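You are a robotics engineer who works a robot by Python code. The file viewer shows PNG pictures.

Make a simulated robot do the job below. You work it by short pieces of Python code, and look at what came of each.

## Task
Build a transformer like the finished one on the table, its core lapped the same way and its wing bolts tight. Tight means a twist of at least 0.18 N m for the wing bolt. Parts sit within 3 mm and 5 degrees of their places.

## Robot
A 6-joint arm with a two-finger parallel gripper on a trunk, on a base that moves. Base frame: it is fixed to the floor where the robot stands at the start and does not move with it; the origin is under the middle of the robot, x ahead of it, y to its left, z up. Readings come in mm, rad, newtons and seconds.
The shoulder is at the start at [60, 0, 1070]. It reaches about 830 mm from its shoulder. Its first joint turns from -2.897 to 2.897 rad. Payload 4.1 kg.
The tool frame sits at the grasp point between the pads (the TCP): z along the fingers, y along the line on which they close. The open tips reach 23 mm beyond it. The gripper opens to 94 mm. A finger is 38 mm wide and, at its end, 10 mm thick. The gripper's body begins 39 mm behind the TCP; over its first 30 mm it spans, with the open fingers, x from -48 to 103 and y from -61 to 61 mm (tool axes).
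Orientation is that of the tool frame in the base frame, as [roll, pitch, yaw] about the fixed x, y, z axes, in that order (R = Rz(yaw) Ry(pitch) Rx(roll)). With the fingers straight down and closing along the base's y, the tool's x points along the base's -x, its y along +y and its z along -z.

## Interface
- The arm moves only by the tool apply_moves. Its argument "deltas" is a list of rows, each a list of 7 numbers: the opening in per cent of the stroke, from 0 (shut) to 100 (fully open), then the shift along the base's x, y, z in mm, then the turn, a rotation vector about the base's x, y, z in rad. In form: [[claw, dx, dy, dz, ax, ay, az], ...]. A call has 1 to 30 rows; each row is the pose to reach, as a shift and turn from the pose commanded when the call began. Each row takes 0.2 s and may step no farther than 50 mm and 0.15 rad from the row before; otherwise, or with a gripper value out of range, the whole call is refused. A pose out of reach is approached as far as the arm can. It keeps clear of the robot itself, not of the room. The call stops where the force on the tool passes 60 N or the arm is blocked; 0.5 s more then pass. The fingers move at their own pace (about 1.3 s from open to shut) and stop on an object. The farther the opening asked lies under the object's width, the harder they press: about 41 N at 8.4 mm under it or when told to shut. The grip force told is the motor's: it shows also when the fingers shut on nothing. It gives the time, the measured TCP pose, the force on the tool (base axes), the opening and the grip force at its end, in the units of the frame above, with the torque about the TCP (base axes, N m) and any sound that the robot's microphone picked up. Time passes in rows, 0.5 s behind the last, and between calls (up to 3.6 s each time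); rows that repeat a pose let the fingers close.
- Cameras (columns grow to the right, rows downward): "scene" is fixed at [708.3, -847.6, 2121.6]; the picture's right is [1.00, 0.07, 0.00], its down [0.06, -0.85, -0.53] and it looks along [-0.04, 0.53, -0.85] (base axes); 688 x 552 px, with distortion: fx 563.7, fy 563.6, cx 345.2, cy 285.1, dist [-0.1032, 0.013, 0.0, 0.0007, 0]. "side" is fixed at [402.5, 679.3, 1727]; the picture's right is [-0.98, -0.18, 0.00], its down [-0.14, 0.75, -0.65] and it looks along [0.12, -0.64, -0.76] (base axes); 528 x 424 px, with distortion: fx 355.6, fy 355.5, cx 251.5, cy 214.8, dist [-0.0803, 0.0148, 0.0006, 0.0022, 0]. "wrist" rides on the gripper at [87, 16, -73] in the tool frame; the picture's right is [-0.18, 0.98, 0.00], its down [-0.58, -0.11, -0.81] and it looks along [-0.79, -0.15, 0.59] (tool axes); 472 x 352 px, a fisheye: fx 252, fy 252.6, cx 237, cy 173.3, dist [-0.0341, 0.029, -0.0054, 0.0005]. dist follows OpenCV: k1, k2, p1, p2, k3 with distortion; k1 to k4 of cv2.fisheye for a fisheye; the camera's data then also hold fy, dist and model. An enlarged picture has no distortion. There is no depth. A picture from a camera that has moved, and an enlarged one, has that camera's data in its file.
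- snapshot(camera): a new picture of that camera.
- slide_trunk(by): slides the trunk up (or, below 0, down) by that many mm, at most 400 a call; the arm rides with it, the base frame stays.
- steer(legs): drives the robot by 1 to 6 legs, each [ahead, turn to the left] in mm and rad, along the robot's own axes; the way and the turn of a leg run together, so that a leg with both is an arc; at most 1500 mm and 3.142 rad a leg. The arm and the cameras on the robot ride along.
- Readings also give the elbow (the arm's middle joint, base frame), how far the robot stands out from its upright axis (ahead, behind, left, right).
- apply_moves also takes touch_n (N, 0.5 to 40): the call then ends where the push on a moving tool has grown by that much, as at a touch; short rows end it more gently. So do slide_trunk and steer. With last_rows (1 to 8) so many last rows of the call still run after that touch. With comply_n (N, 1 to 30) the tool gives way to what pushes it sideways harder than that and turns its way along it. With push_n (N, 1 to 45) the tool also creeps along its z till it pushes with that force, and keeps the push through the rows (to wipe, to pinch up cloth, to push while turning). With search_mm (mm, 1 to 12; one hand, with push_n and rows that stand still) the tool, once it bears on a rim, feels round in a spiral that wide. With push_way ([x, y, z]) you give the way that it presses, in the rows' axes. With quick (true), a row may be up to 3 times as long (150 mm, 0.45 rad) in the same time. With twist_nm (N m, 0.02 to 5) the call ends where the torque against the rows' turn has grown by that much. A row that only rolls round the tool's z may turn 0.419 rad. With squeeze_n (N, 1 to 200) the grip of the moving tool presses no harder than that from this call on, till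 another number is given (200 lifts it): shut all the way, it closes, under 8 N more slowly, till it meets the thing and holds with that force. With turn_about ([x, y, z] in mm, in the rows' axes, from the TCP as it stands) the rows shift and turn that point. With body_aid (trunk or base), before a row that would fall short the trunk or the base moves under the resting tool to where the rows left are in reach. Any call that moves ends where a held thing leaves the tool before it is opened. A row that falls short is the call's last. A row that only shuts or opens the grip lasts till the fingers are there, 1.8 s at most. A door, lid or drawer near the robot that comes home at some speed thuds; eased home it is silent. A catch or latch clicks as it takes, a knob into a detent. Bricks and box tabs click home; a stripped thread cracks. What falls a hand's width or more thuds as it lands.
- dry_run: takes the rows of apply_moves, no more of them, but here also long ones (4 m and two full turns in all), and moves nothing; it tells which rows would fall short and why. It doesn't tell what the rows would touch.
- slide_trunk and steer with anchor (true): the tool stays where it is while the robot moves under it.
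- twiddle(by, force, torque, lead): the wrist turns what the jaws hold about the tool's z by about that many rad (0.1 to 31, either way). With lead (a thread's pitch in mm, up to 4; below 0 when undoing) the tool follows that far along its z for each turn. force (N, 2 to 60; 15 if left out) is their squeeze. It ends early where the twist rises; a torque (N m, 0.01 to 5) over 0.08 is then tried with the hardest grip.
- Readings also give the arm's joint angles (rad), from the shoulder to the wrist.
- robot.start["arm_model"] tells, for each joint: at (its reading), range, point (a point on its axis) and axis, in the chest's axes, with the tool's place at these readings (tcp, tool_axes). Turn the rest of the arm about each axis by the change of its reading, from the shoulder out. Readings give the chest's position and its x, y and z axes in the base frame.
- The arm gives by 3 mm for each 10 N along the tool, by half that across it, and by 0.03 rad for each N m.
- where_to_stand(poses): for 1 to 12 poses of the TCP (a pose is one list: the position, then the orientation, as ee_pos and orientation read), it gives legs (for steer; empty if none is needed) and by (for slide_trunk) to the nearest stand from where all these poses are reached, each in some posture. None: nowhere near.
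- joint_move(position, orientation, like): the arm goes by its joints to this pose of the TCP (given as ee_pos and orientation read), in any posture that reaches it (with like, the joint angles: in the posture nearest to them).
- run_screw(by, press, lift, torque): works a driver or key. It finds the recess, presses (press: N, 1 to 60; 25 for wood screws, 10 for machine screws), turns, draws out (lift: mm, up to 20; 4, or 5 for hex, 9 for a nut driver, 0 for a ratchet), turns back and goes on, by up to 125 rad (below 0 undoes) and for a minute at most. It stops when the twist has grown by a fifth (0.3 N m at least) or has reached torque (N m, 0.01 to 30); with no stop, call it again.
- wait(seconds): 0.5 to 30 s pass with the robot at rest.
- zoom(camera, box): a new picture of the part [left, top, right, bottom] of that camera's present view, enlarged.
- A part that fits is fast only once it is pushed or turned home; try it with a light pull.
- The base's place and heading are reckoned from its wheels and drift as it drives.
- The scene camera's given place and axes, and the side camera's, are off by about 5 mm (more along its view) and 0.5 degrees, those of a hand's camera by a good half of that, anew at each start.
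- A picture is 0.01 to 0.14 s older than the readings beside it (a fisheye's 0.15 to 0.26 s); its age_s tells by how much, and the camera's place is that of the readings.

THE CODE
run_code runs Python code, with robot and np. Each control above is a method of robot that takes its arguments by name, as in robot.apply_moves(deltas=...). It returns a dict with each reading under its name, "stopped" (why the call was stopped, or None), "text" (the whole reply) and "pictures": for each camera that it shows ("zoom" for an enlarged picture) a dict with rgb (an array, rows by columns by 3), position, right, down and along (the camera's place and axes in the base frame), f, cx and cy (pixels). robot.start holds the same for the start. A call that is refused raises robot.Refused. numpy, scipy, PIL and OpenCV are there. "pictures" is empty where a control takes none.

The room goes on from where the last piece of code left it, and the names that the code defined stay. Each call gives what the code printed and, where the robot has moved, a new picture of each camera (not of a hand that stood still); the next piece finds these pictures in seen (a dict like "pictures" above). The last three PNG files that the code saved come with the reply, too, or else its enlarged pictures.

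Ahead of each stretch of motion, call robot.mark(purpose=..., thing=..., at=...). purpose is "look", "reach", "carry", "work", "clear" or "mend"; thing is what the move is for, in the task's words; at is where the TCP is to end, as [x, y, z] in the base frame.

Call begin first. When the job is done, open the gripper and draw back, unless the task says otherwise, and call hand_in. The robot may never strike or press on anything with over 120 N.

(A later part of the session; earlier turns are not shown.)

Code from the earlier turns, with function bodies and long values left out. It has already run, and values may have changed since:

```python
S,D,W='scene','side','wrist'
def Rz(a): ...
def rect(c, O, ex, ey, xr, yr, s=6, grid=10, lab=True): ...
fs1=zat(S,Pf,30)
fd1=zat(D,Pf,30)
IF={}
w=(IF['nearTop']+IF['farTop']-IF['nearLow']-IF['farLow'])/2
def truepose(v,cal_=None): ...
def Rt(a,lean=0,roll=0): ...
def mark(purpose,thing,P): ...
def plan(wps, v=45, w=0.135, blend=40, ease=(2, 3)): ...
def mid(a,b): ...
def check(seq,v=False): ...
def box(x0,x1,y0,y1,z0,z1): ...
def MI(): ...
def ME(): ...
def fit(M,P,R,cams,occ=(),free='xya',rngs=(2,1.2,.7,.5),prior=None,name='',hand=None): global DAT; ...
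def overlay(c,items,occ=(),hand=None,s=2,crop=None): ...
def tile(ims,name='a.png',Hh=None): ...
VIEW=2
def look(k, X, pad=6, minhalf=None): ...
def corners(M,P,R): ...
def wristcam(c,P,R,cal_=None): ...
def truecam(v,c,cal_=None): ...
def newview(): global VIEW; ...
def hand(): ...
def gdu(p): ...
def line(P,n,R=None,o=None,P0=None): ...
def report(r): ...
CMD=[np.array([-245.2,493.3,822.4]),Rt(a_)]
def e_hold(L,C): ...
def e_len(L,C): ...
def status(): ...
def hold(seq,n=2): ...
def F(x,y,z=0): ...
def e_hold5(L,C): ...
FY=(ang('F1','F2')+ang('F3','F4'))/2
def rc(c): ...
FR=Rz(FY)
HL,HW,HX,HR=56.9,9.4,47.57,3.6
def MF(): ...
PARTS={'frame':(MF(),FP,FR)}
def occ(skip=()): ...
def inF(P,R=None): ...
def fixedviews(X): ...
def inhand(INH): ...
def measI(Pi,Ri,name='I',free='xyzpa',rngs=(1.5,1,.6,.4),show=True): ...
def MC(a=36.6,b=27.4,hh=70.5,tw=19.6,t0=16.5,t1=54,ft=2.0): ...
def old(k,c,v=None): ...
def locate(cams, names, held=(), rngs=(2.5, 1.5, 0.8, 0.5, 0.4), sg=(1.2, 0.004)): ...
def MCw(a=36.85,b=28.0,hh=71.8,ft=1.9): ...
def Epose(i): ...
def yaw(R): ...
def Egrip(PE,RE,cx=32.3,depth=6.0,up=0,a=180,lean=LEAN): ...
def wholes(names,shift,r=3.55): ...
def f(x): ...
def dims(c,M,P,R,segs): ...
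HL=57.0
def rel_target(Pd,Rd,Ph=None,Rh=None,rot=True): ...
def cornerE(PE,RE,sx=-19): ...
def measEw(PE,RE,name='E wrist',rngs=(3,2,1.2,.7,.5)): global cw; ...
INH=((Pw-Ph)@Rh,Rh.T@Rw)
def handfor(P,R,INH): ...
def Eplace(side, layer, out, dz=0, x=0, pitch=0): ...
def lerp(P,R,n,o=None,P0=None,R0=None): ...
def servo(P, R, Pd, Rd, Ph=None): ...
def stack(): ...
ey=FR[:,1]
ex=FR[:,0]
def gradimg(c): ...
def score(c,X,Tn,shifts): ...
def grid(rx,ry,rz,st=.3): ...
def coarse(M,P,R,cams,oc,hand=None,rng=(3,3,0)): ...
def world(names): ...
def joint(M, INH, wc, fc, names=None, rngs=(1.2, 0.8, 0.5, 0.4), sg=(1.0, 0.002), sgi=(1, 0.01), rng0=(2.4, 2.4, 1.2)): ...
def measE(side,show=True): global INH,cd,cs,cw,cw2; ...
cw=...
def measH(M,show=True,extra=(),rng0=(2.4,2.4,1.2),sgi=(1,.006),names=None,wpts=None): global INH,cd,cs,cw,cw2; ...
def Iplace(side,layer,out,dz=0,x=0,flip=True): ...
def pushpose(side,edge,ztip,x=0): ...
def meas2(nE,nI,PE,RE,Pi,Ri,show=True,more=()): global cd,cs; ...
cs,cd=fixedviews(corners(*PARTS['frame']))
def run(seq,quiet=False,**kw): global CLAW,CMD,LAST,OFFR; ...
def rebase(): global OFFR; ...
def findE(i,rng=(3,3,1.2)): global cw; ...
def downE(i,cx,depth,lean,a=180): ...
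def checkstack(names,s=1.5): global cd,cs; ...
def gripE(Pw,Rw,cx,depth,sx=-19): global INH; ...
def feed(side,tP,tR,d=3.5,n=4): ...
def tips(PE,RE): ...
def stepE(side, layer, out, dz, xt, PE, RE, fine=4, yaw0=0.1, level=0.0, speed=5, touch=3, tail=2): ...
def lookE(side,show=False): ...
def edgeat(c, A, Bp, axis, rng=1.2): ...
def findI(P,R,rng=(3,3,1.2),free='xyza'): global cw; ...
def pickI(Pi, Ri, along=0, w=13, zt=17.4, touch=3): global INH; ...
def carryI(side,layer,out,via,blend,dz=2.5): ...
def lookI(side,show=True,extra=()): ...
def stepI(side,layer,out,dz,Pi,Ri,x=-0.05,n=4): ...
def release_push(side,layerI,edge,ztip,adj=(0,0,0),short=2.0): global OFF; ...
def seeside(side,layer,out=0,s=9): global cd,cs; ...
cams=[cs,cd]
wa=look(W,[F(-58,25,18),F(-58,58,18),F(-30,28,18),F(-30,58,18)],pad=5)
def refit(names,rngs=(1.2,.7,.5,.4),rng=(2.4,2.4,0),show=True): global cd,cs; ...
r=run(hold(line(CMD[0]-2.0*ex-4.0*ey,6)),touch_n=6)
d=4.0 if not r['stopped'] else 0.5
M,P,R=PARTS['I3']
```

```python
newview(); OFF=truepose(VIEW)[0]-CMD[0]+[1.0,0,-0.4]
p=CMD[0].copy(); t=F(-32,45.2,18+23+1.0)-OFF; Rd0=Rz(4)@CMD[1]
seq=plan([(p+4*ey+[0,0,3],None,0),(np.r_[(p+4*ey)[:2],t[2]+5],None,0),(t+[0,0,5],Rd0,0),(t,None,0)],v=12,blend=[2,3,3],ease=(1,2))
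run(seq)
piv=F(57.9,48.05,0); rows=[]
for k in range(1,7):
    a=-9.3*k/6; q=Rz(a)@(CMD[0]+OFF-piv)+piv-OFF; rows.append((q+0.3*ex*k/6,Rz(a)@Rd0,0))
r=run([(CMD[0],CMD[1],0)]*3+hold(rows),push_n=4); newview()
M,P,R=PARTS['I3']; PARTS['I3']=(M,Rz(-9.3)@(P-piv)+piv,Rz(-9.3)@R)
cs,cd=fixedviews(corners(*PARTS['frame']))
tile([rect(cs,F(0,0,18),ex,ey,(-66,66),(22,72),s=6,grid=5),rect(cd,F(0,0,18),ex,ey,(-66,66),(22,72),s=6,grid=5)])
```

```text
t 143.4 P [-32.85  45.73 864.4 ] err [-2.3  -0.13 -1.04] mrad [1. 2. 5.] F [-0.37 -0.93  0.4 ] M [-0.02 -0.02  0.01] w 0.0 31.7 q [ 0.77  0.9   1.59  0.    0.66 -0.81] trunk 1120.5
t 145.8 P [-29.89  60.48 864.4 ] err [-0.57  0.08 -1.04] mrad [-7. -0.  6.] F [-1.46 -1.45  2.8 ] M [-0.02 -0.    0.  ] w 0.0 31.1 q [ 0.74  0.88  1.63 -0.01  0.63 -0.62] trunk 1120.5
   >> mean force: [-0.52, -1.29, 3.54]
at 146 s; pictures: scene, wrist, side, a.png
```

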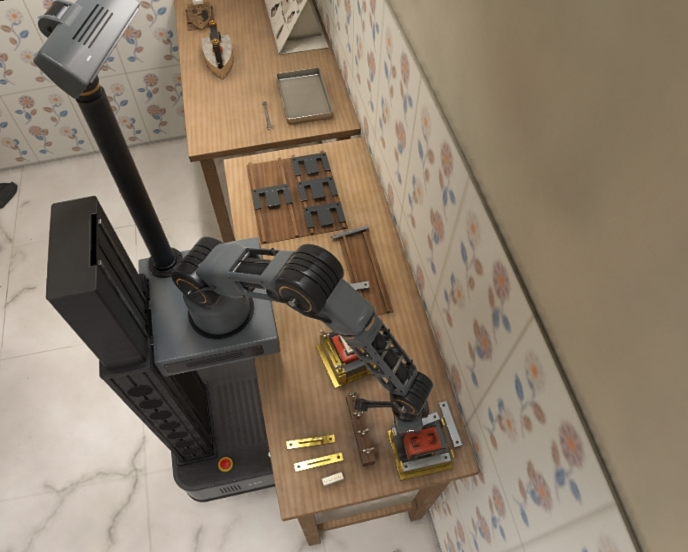

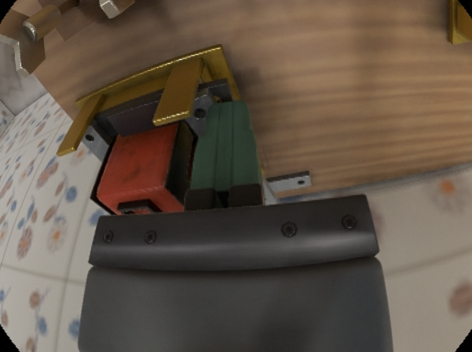

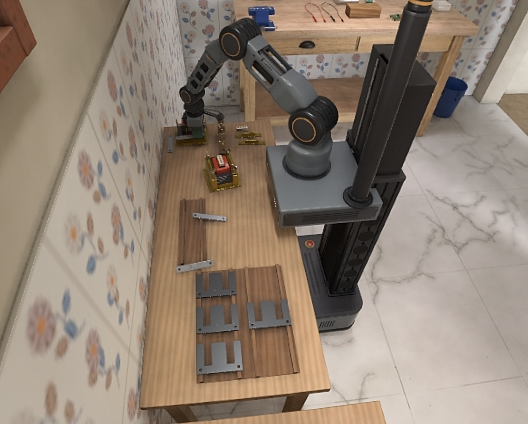

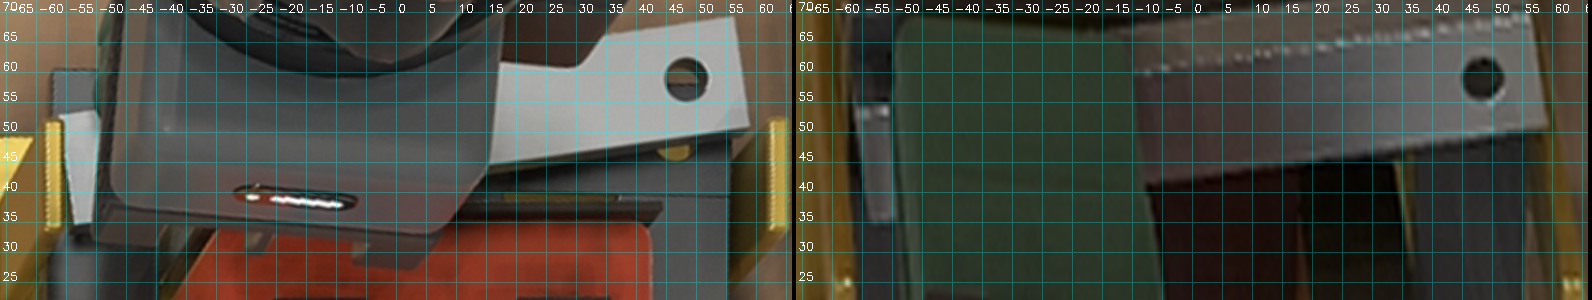

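```python
CMD[0][2]=863.7+0.6
r=run(hold(line(CMD[0]-2.4*ex,4),1),push_n=4); newview()
CMD[0][2]=864.0
PARTS['I3']=(MI(),F(-0.5,51.8,18),FR@Rz(8.6)); PARTS['E2']=(ME(),*Eplace(1,2,12.5,x=-.4))
refit(['I3','E2'],rng=(1.5,3,0)); M,P,R=PARTS['I3']; print([inF(P+R@[sx*HL,sy*HW,0])[:2] for sx in (-1,1) for sy in (-1,1)])
```

```text
t 147.0 P [-30.98  60.28 864.8 ] err [ 0.73 -0.16  0.5 ] mrad [-5. -2.  4.] F [ 1.84 -0.11  3.3 ] M [-0.04 -0.02  0.06] w 0.0 31.0 q [ 0.74  0.87  1.64 -0.01  0.62 -0.62] trunk 1120.5
I3 P [  2.45  53.13 841.15] rpy [0.   0.   7.66] n [6, 143] med 0.51
   in frame [ 0.12 52.59 18.  ] [0.   0.   8.49]
E2 P [  2.65  52.13 835.21] rpy [ 0.    0.   -2.21] n [133, 131] med 0.62
   in frame [ 0.32 51.6  12.06] [ 0.    0.   -1.38]
[array([-54.87,  34.88]), array([-57.64,  53.48]), array([57.88, 51.71]), array([55.11, 70.31])]
at 147 s; pictures: scene, wrist, side, a.png
```

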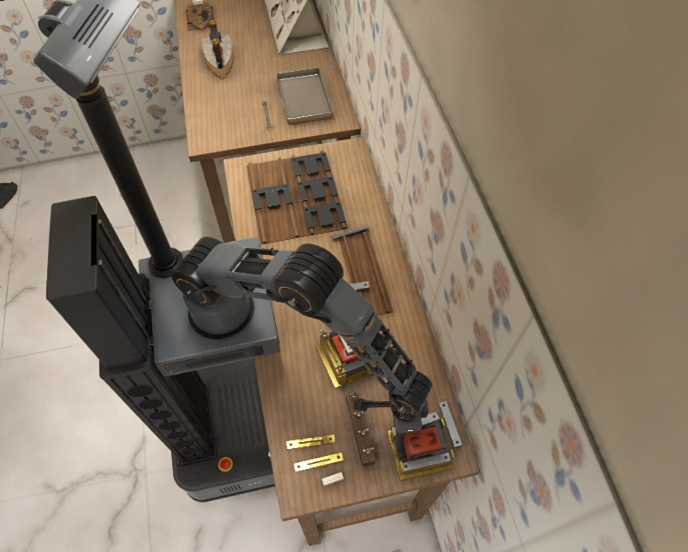

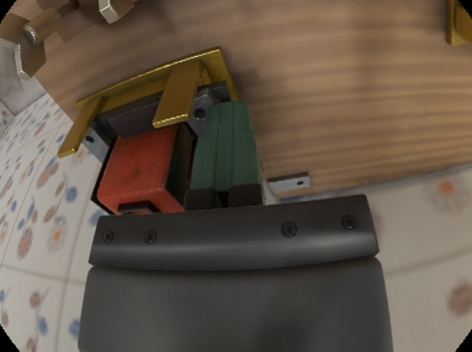

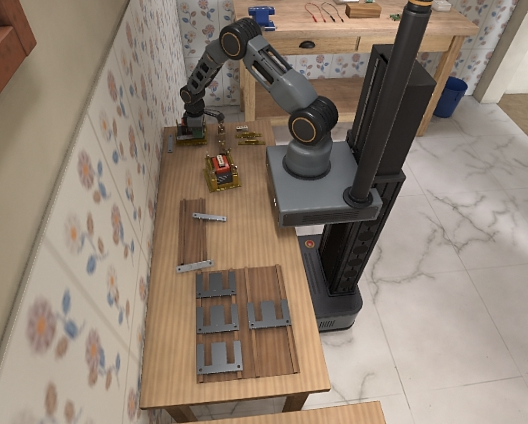

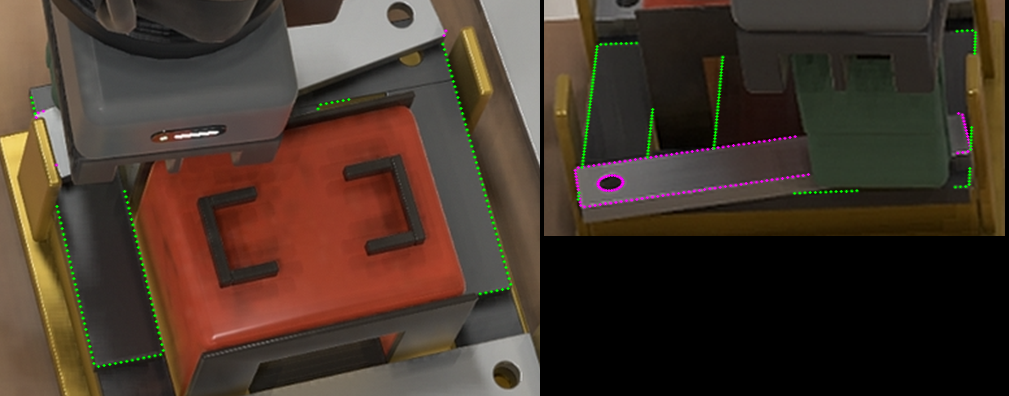

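```python
r=run(hold(line(CMD[0]-2.2*ex,4),1),push_n=5.5); newview()
def corn(n='I3'):
    M,P,R=PARTS[n]; print([inF(P+R@[sx*HL,sy*HW,0])[:2] for sx in (-1,1) for sy in (-1,1)])
def refit(names,rngs=(1.2,.7,.5,.4),rng=(2.4,2.4,0),show=True):
    global cs,cd
    cs,cd=fixedviews(np.vstack([corners(*PARTS['frame']),F(60,70,20),F(-60,70,20)])); cams=[cs,cd]
    for n in names:
        M,P,R=PARTS[n]; oc=occ([n])+[(*hand()[:2],[box(-20,20,-hand()[2]/2-14,hand()[2]/2+14,-39,23),box(-27,27,-48,48,-100,-39),box(-38,38,-38,38,-200,-100)])]
        P=coarse(M,P,R,cams,oc,None,rng=rng); P,R=fit(M,P,R,cams,oc,free='xya',rngs=rngs,name=n); print('   in frame',*inF(P,R)); PARTS[n]=(M,P,R)
    if show: tile([overlay(cs,[PARTS[n] for n in names],oc,None,s=1.3,crop=30),overlay(cd,[PARTS[n] for n in names],oc,None,s=2,crop=30)])
refit(['I3','E2'],rng=(2.1,1.5,0)); corn()
```

```text
t 148.2 P [-32.15  61.65 863.8 ] err [ 1.76  1.18 -0.2 ] mrad [-8. -3.  6.] F [ 4.5  -0.98  5.1 ] M [-0.04 -0.03  0.  ] w 0.0 32.2 q [ 0.74  0.87  1.64 -0.01  0.62 -0.62] trunk 1120.5
I3 P [  1.58  52.85 841.15] rpy [0.   0.   7.57] n [85, 144] med 0.34
   in frame [-0.75 52.3  18.  ] [0.  0.  8.4]
E2 P [  2.63  52.21 835.21] rpy [ 0.    0.   -2.13] n [155, 128] med 0.65
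   in frame [ 0.31 51.68 12.06] [ 0.   0.  -1.3]
[array([-55.76,  34.67]), array([-58.51,  53.27]), array([57.01, 51.33]), array([54.26, 69.93])]
at 148 s; pictures: scene, wrist, side, a.png
```

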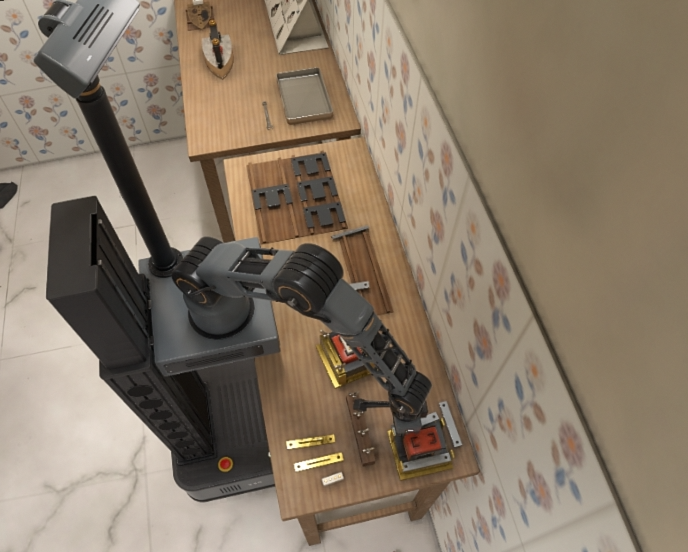

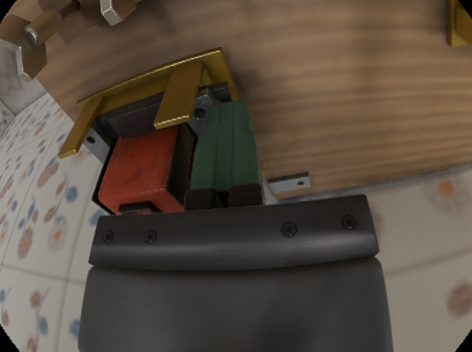

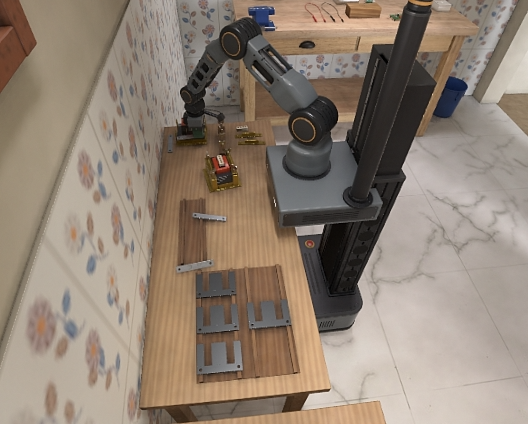

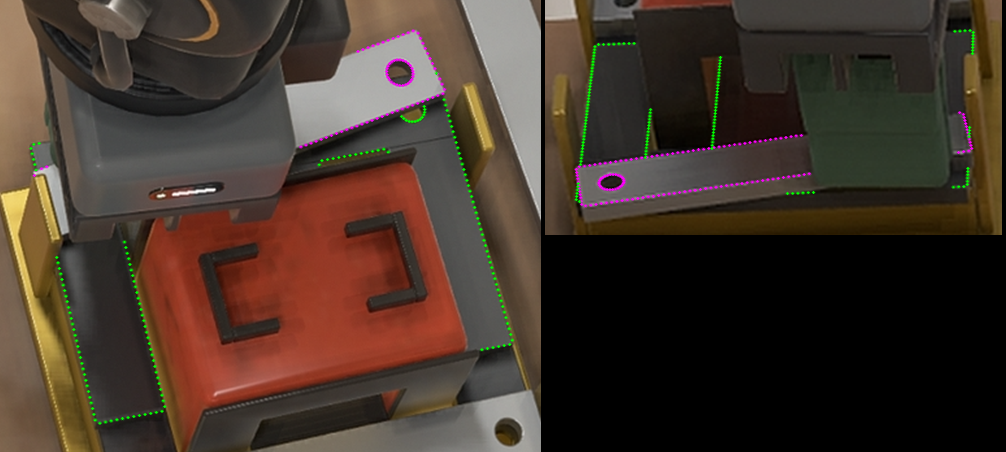

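```python
OFF=np.array([0.3,0.6,-0.4]); CMD[0][2]=863.0
RP=Rt(180+FY-0.35)
p=CMD[0].copy(); a=pushpose(1,70.5,1.5,x=15); u=-ey
seq=line(p+1.3*ex+[0,0,1.0],1)
seq+=plan([(p+1.3*ex+[0,0,6],None,0),(np.r_[a[:2],p[2]+6]-2.5*u,RP,0),(a-2*u,None,0)],v=14,blend=[2,4],ease=(1,1))[1:]
run(seq,quiet=True)
e=a+10*u-1.0*ex
r=run(hold(line(a+2*u,2)+line(e,8,P0=a+2*u)),touch_n=5); newview()
PARTS['I3']=(MI(),F(-0.6,50.5,18),FR@Rz(2)); PARTS['E2']=(ME(),*Eplace(1,2,12.7,x=0))
cs,cd=fixedviews(corners(*PARTS['frame']))
tile([rect(cs,F(0,0,18),ex,ey,(-66,66),(22,72),s=6,grid=5),rect(cd,F(0,0,18),ex,ey,(-66,66),(22,72),s=6,grid=5)])
```

```text
t 152.6 P [ 15.29  71.21 847.7 ] err [-1.01  0.98 -0.35] mrad [ 1. -0.  8.] F [0.81 1.02 0.5 ] M [ 0.04 -0.05  0.02] w 0.0 31.6 q [ 0.67  0.98  1.48  0.    0.68 -0.65] trunk 1120.5
   >> mean force: [0.31, 1.67, 0.35]
at 153 s; pictures: scene, wrist, side, a.png
```

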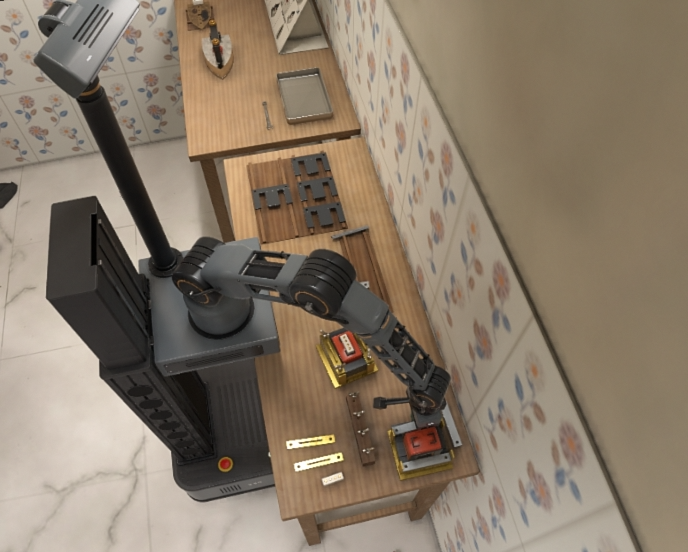

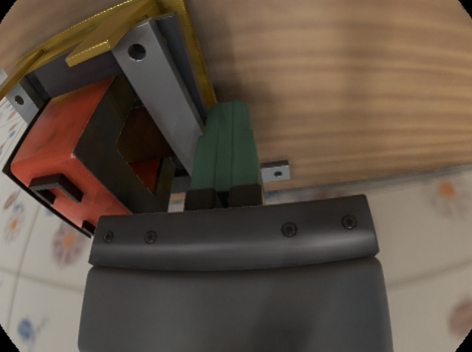

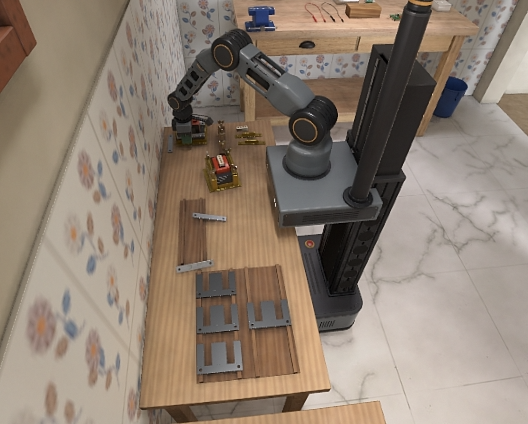

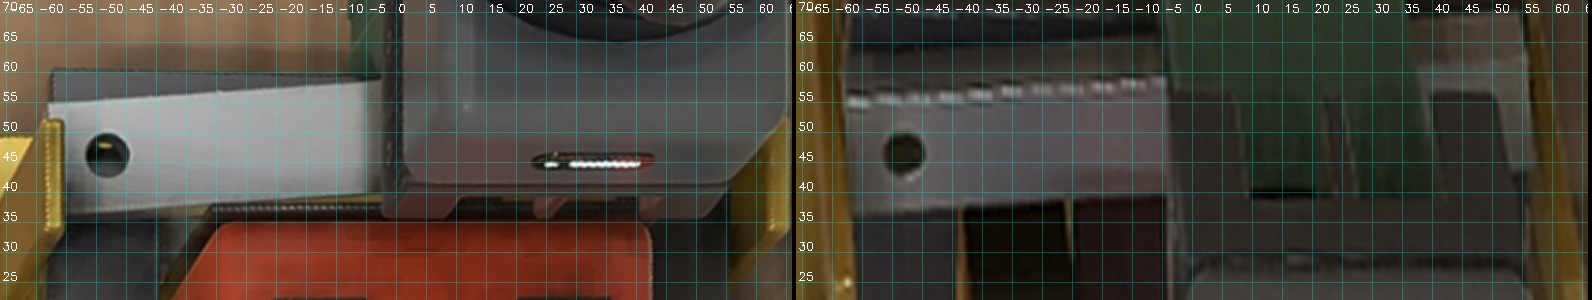

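```python
mark('work','E sheet and I sheet',F(14,57.7,24.5))
p=CMD[0].copy(); e=p-10.8*ey
r=run(hold(line(e+2*ey,5)+line(e,3,P0=e+2*ey)),touch_n=6); newview()
cs,cd=fixedviews(corners(*PARTS['frame']))
tile([rect(cs,F(0,0,18),ex,ey,(-66,0),(22,60),s=8,grid=2),rect(cd,F(0,0,18),ex,ey,(-66,66),(22,60),s=6,grid=2,lab=False),rect(cs,F(0,0,12),ex,ey,(-66,66),(-50,-12),s=4.5,grid=2,lab=False)])
```

```text
t 154.8 P [ 15.46  59.41 847.1 ] err [-0.68 -0.02 -0.95] mrad [1. 1. 6.] F [0.37 0.21 1.  ] M [ 0.01 -0.   -0.04] w 0.0 31.5 q [ 0.69  1.    1.44  0.    0.7  -0.66] trunk 1120.5
   >> mean force: [0.06, 1.3, 0.36]
at 155 s; pictures: scene, wrist, side, a.png
```

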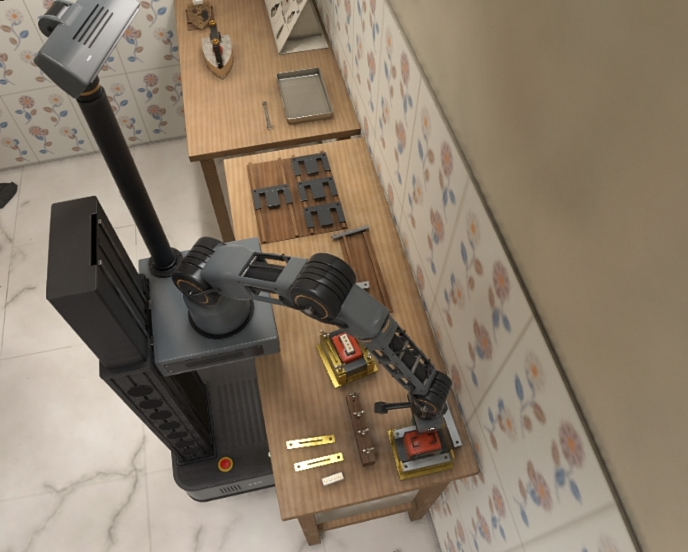

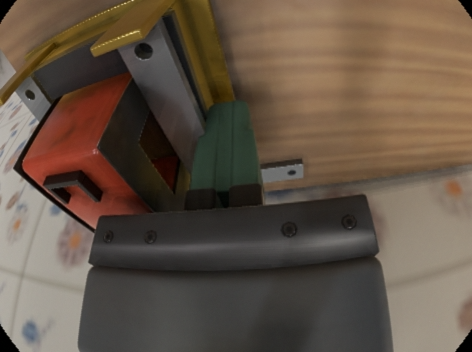

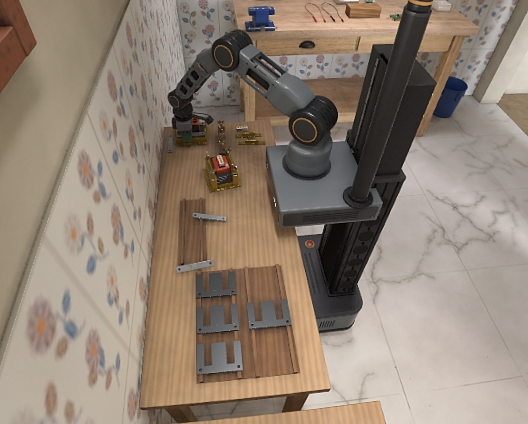

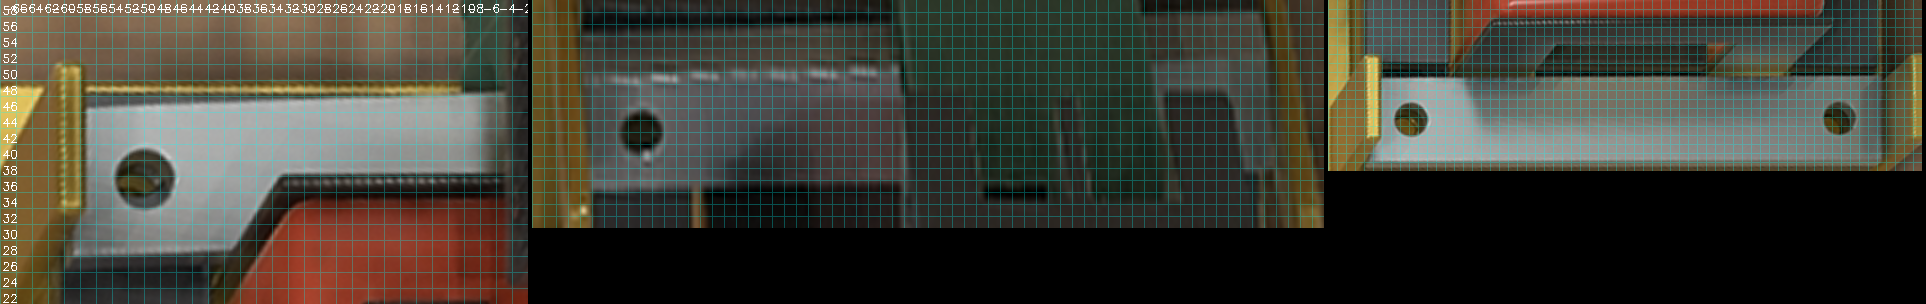

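```python
r=run(hold(line(CMD[0]-2.0*ey,4)),touch_n=7); newview()
PARTS['I3']=(MI(),*Iplace(1,3,-.2,x=-.3)); PARTS['E2']=(ME(),*Eplace(1,2,0,x=-.2))
refit(['I3','E2','I2'],rng=(.9,.9,0),rngs=(.8,.5,.4),show=False)
tile([rect(cs,F(0,0,18),ex,ey,(-66,0),(22,60),s=8,grid=2),rect(cd,F(0,47.7,0),ex,[0,0,1],(-66,66),(-10,28),s=6,grid=2,lab=False),rect(cs,F(0,0,12),ex,ey,(-66,66),(-50,-12),s=4.5,grid=2,lab=False)])
```

```text
t 156.3 P [ 14.54  57.28 847.6 ] err [-1.57 -0.15 -0.45] mrad [ 1. -0.  6.] F [0.14 0.48 0.6 ] M [ 0.03  0.01 -0.01] w 0.0 32.2 q [ 0.69  1.    1.44  0.    0.7  -0.67] trunk 1120.5
   >> mean force: [-0.78, 1.22, 0.31]
I3 P [  1.92  38.67 841.15] rpy [  0.     0.   179.47] n [75, 135] med 0.51
   in frame [-0.21 38.13 18.  ] [   0.     0.  -179.7]
E2 P [  1.72  38.19 835.21] rpy [ 0.    0.   -0.69] n [166, 82] med 0.73
   in frame [-0.4  37.65 12.06] [0.   0.   0.14]
I2 P [  1.   -37.84 835.15] rpy [  0.     0.   179.32] n [218, 66] med 0.41
   in frame [ -0.02 -38.39  12.  ] [   0.      0.   -179.85]
at 156 s; pictures: scene, wrist, side, a.png
```

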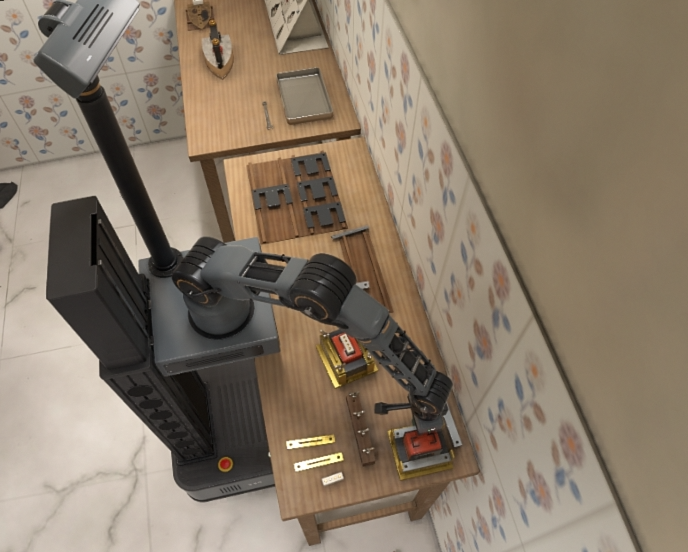

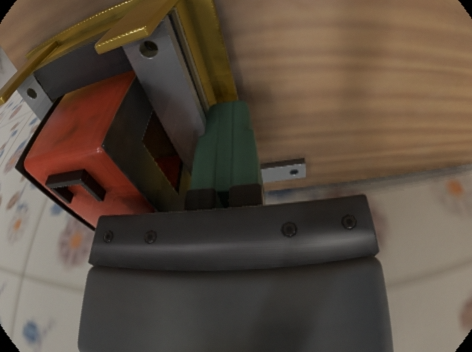

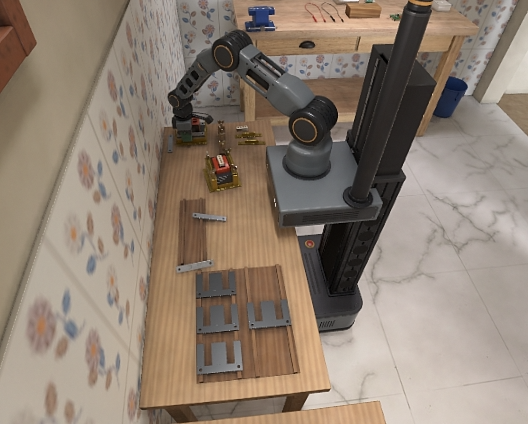

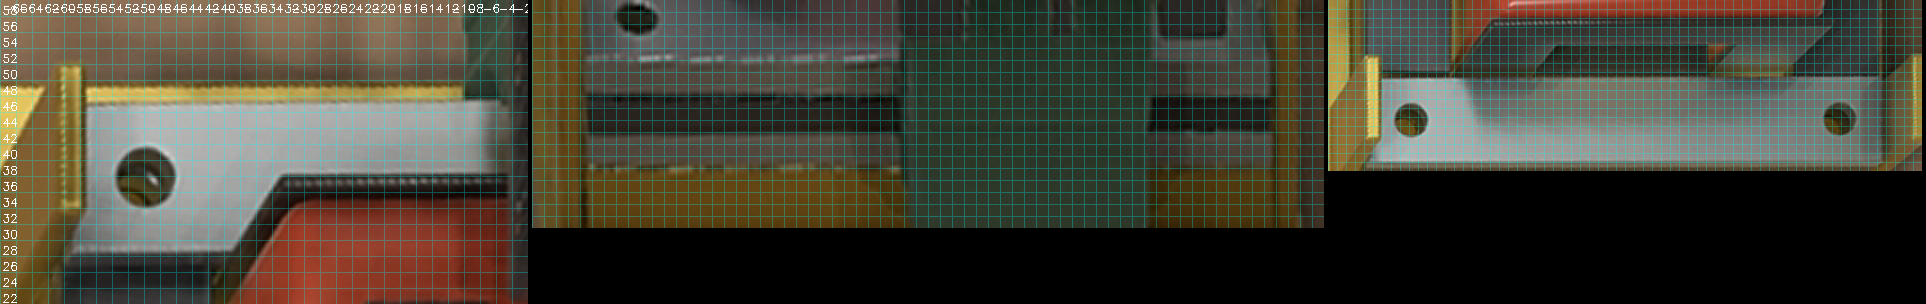

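```python
PARTS['E2']=(ME(),*Eplace(1,2,-.25,x=-.3))
rebase()
def toE(i,cx,depth,lean,via,blend,a=180):
    PE,RE=Epose(i); gP,gR=Egrip(PE,RE,cx,depth,lean=lean,a=a); pre=gP+[0,0,16]
    seq=hold(plan([(P,gR if isinstance(R,str) else R,o) for P,R,o in via]+[(pre+[0,-5,35],gR,32),(pre,None,None)],blend=list(blend)+[25]))
    if not check(seq): return None
    mark('reach','E sheet',gP); run(seq); newview(); return True
if toE(6,32.5,6.2,27,[(CMD[0]+6*ey+[0,0,8],None,0),(CMD[0]+12*ey+[0,0,75],None,5),([-10,220,975],None,20),([-45,640,945],'g',32)],[4,25,60,80]):
    im=checkstack(['I3','I2','coil'],s=1.3)
    Pw,Rw=downE(6,32.5,6.2,27)
    tile([im,overlay(cw,[(ME(),Pw,Rw)],hand=hand(),s=1.1)])
```

```text
rows 23 wrist dist 404..572 ik err 0.0 margins [2.16 0.94 0.53 2.54 0.8  2.35] max dq [0.11 0.11 0.14 0.05 0.06 0.11] end [-0.7   1.12  0.    1.23  0.33  1.18  0.53]
t 161.0 P [-50.64 755.22 857.8 ] err [-0.09 -1.53  0.06] mrad [-1. -3.  7.] F [-0.78 -0.19 -0.4 ] M [-0.02  0.02  0.  ] w 31.8 0.1 q [-0.7   1.11  1.24  0.32  1.18  0.52] trunk 1120.5
   >> mean force: [0.0, 0.24, -0.43]
I3 P [  1.84  38.75 841.15] rpy [  0.     0.   179.61] n [163, 185] med 0.51
   in frame [-0.29 38.21 18.  ] [   0.      0.   -179.57]
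I2 P [  0.97 -37.75 835.15] rpy [  0.     0.   179.32] n [218, 115] med 0.42
   in frame [ -0.05 -38.29  12.  ] [   0.      0.   -179.85]
coil P [  0.98   0.78 877.45] rpy [ 0.    0.   -0.24] n [234, 219] med 0.92
   in frame [-0.6   0.24 54.29] [0.   0.   0.59]
E wrist P [-77.23 754.61 817.51] rpy [0.  0.  0.1] n [319] med 0.49
[33.7   0.68 10.52] [ -1.09  -0.66 -16.7 ]
t 162.8 P [-50.74 755.97 840.3 ] err [ 0.9  -0.12 -0.74] mrad [-1. -3. 11.] F [-0.56  0.58 -0.5 ] M [ 0.01 -0.01  0.  ] w 28.3 0.0 q [-0.7   1.15  1.22  0.33  1.16  0.52] trunk 1120.5
   >> mean force: [0.13, -0.06, 0.1]
E wrist P [-76.5  755.67 817.79] rpy [0.   0.   0.11] n [324] med 0.33
corner [32.18  0.72 -6.21] [ 180.    -26.8  -179.87]
at 163 s; pictures: scene, wrist, side, a.png
```

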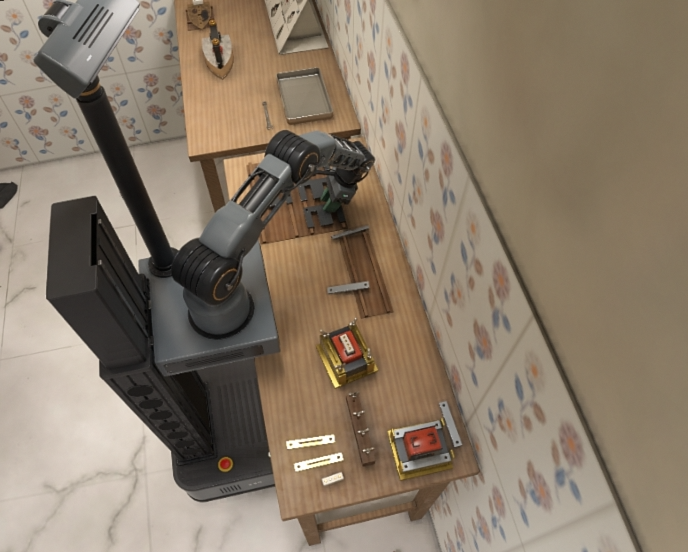

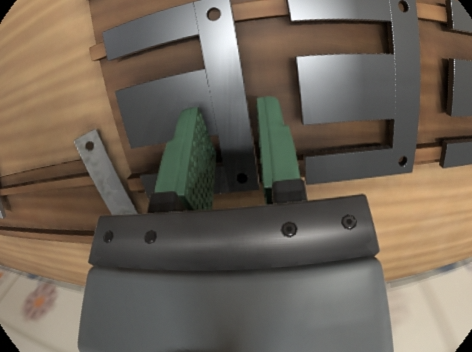

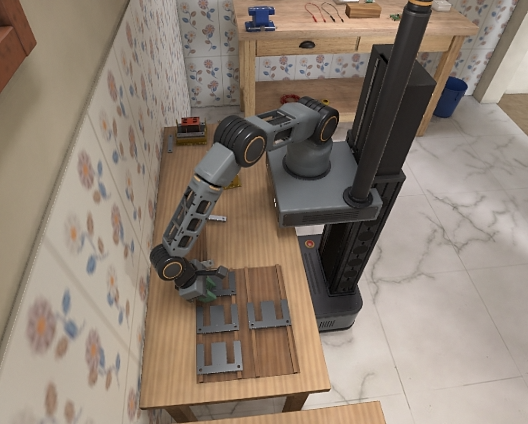

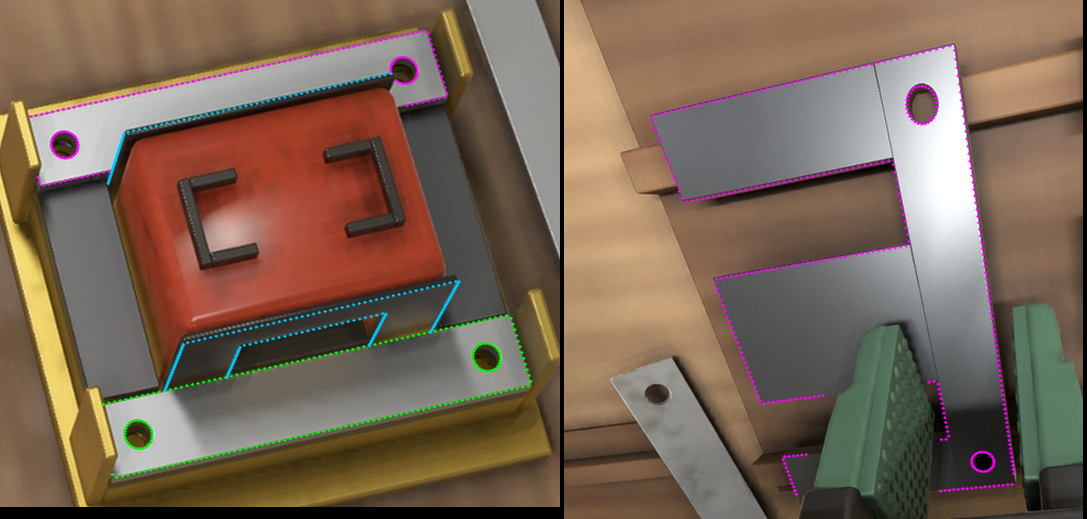

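```python
# the leaning I, while it is in view
xa=IF['hB']-IF['hA']; xa/=np.linalg.norm(xa); wv=-w if False else (IF['nearLow']+IF['farLow']-IF['nearTop']-IF['farTop']); wv-=xa*(wv@xa); wv/=np.linalg.norm(wv)
Rf=np.c_[xa,wv,np.cross(xa,wv)]; Pf=mid('IfA','IfB')
Pf,Rf=fit(MI(),Pf,Rf,[old(S,fs1),old(D,fd1)],free='xyzrpa',rngs=(1.5,1,.6,.4),name='If')
gripE(Pw,Rw,32.4,6.2); rebase()
def carryEturn(layer,dz=2.8):
    tP,tR=handfor(*Eplace(-1,layer,83.5,dz=dz),INH); p=CMD[0]
    seq=plan([(p+[0,0,20],None,None),(p+[-5,-20,70],None,None),([-70,590,985],Rt(150,27),None),([-50,300,1000],Rt(85,27),None),([-50,20,990],Rt(20,27),None),(tP+[-5,-4,80],tR,None),(tP,None,None)],blend=[10,25,80,80,60,40],ease=(2,4))
    return hold(seq+feed(-1,tP,tR))
seq=carryEturn(3)
if check(seq):
    mark('carry','E sheet',handfor(*Eplace(-1,3,17),INH)[0]); r=run(seq); newview(); PE,RE=lookE(-1); PE,RE=lookE(-1,True)
```

```text
If P [-15.53 656.84 811.46] rpy [-40.76  -0.07   7.93] n [228, 226] med 0.42
t 164.0 P [-50.33 755.23 839.  ] err [ 1.1  -0.14 -2.05] mrad [-1. -3. 11.] F [-0.05  0.54  0.4 ] M [-0.    0.02  0.01] w 18.7 40.6 q [-0.7   1.15  1.22  0.33  1.16  0.52] trunk 1120.5
   >> mean force: [0.06, 0.24, -0.08]
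rows 36 wrist dist 371..595 ik err 0.0 margins [1.79 0.89 0.41 2.2  0.82 1.28] max dq [0.11 0.14 0.19 0.04 0.06 0.12] end [1.06 1.16 0.   1.1  0.62 0.74 1.67]
t 171.8 P [ -26.96 -117.03  867.2 ] err [-1.01  0.49  0.26] mrad [-5.  8.  5.] F [ 0.17  0.58 -3.3 ] M [-0.1   0.1  -0.03] w 18.4 41.3 q [1.06 1.16 1.1  0.61 0.74 1.67] trunk 1120.5
   >> mean force: [0.03, -0.19, -3.13]
hand-cmd [1.74 0.16 0.89] [-1.  7.  5.] corr [ 2.68 -0.26 -0.01] [ 4. -1.  1.] inhand [-0.11  0.05  0.18] [ 6. -2.  2.] n [289, 515, 183, 949, 102, 311] med 0.69
   in frame [   2.48 -118.34   22.3 ] [  -0.28   -0.5  -179.66] INH [13.82  0.41 31.85]
tips under [ 59.03 -51.28  16.13] [  2.04 -51.61  16.63] [-54.96 -51.95  17.13]
hand-cmd [1.73 0.2  0.88] [-1.  7.  5.] corr [ 2.66 -0.22 -0.02] [ 4. -1.  1.] inhand [-0.13  0.07  0.32] [ 2. -0.  1.] n [291, 518, 179, 951, 102, 310] med 0.69
   in frame [   2.49 -118.37   22.24] [  -0.41   -0.52 -179.64] INH [13.82  0.48 31.9 ]
tips under [ 59.01 -51.27  16.21] [  2.02 -51.63  16.72] [-54.98 -51.98  17.24]
at 172 s; pictures: scene, wrist, side, a.png
```

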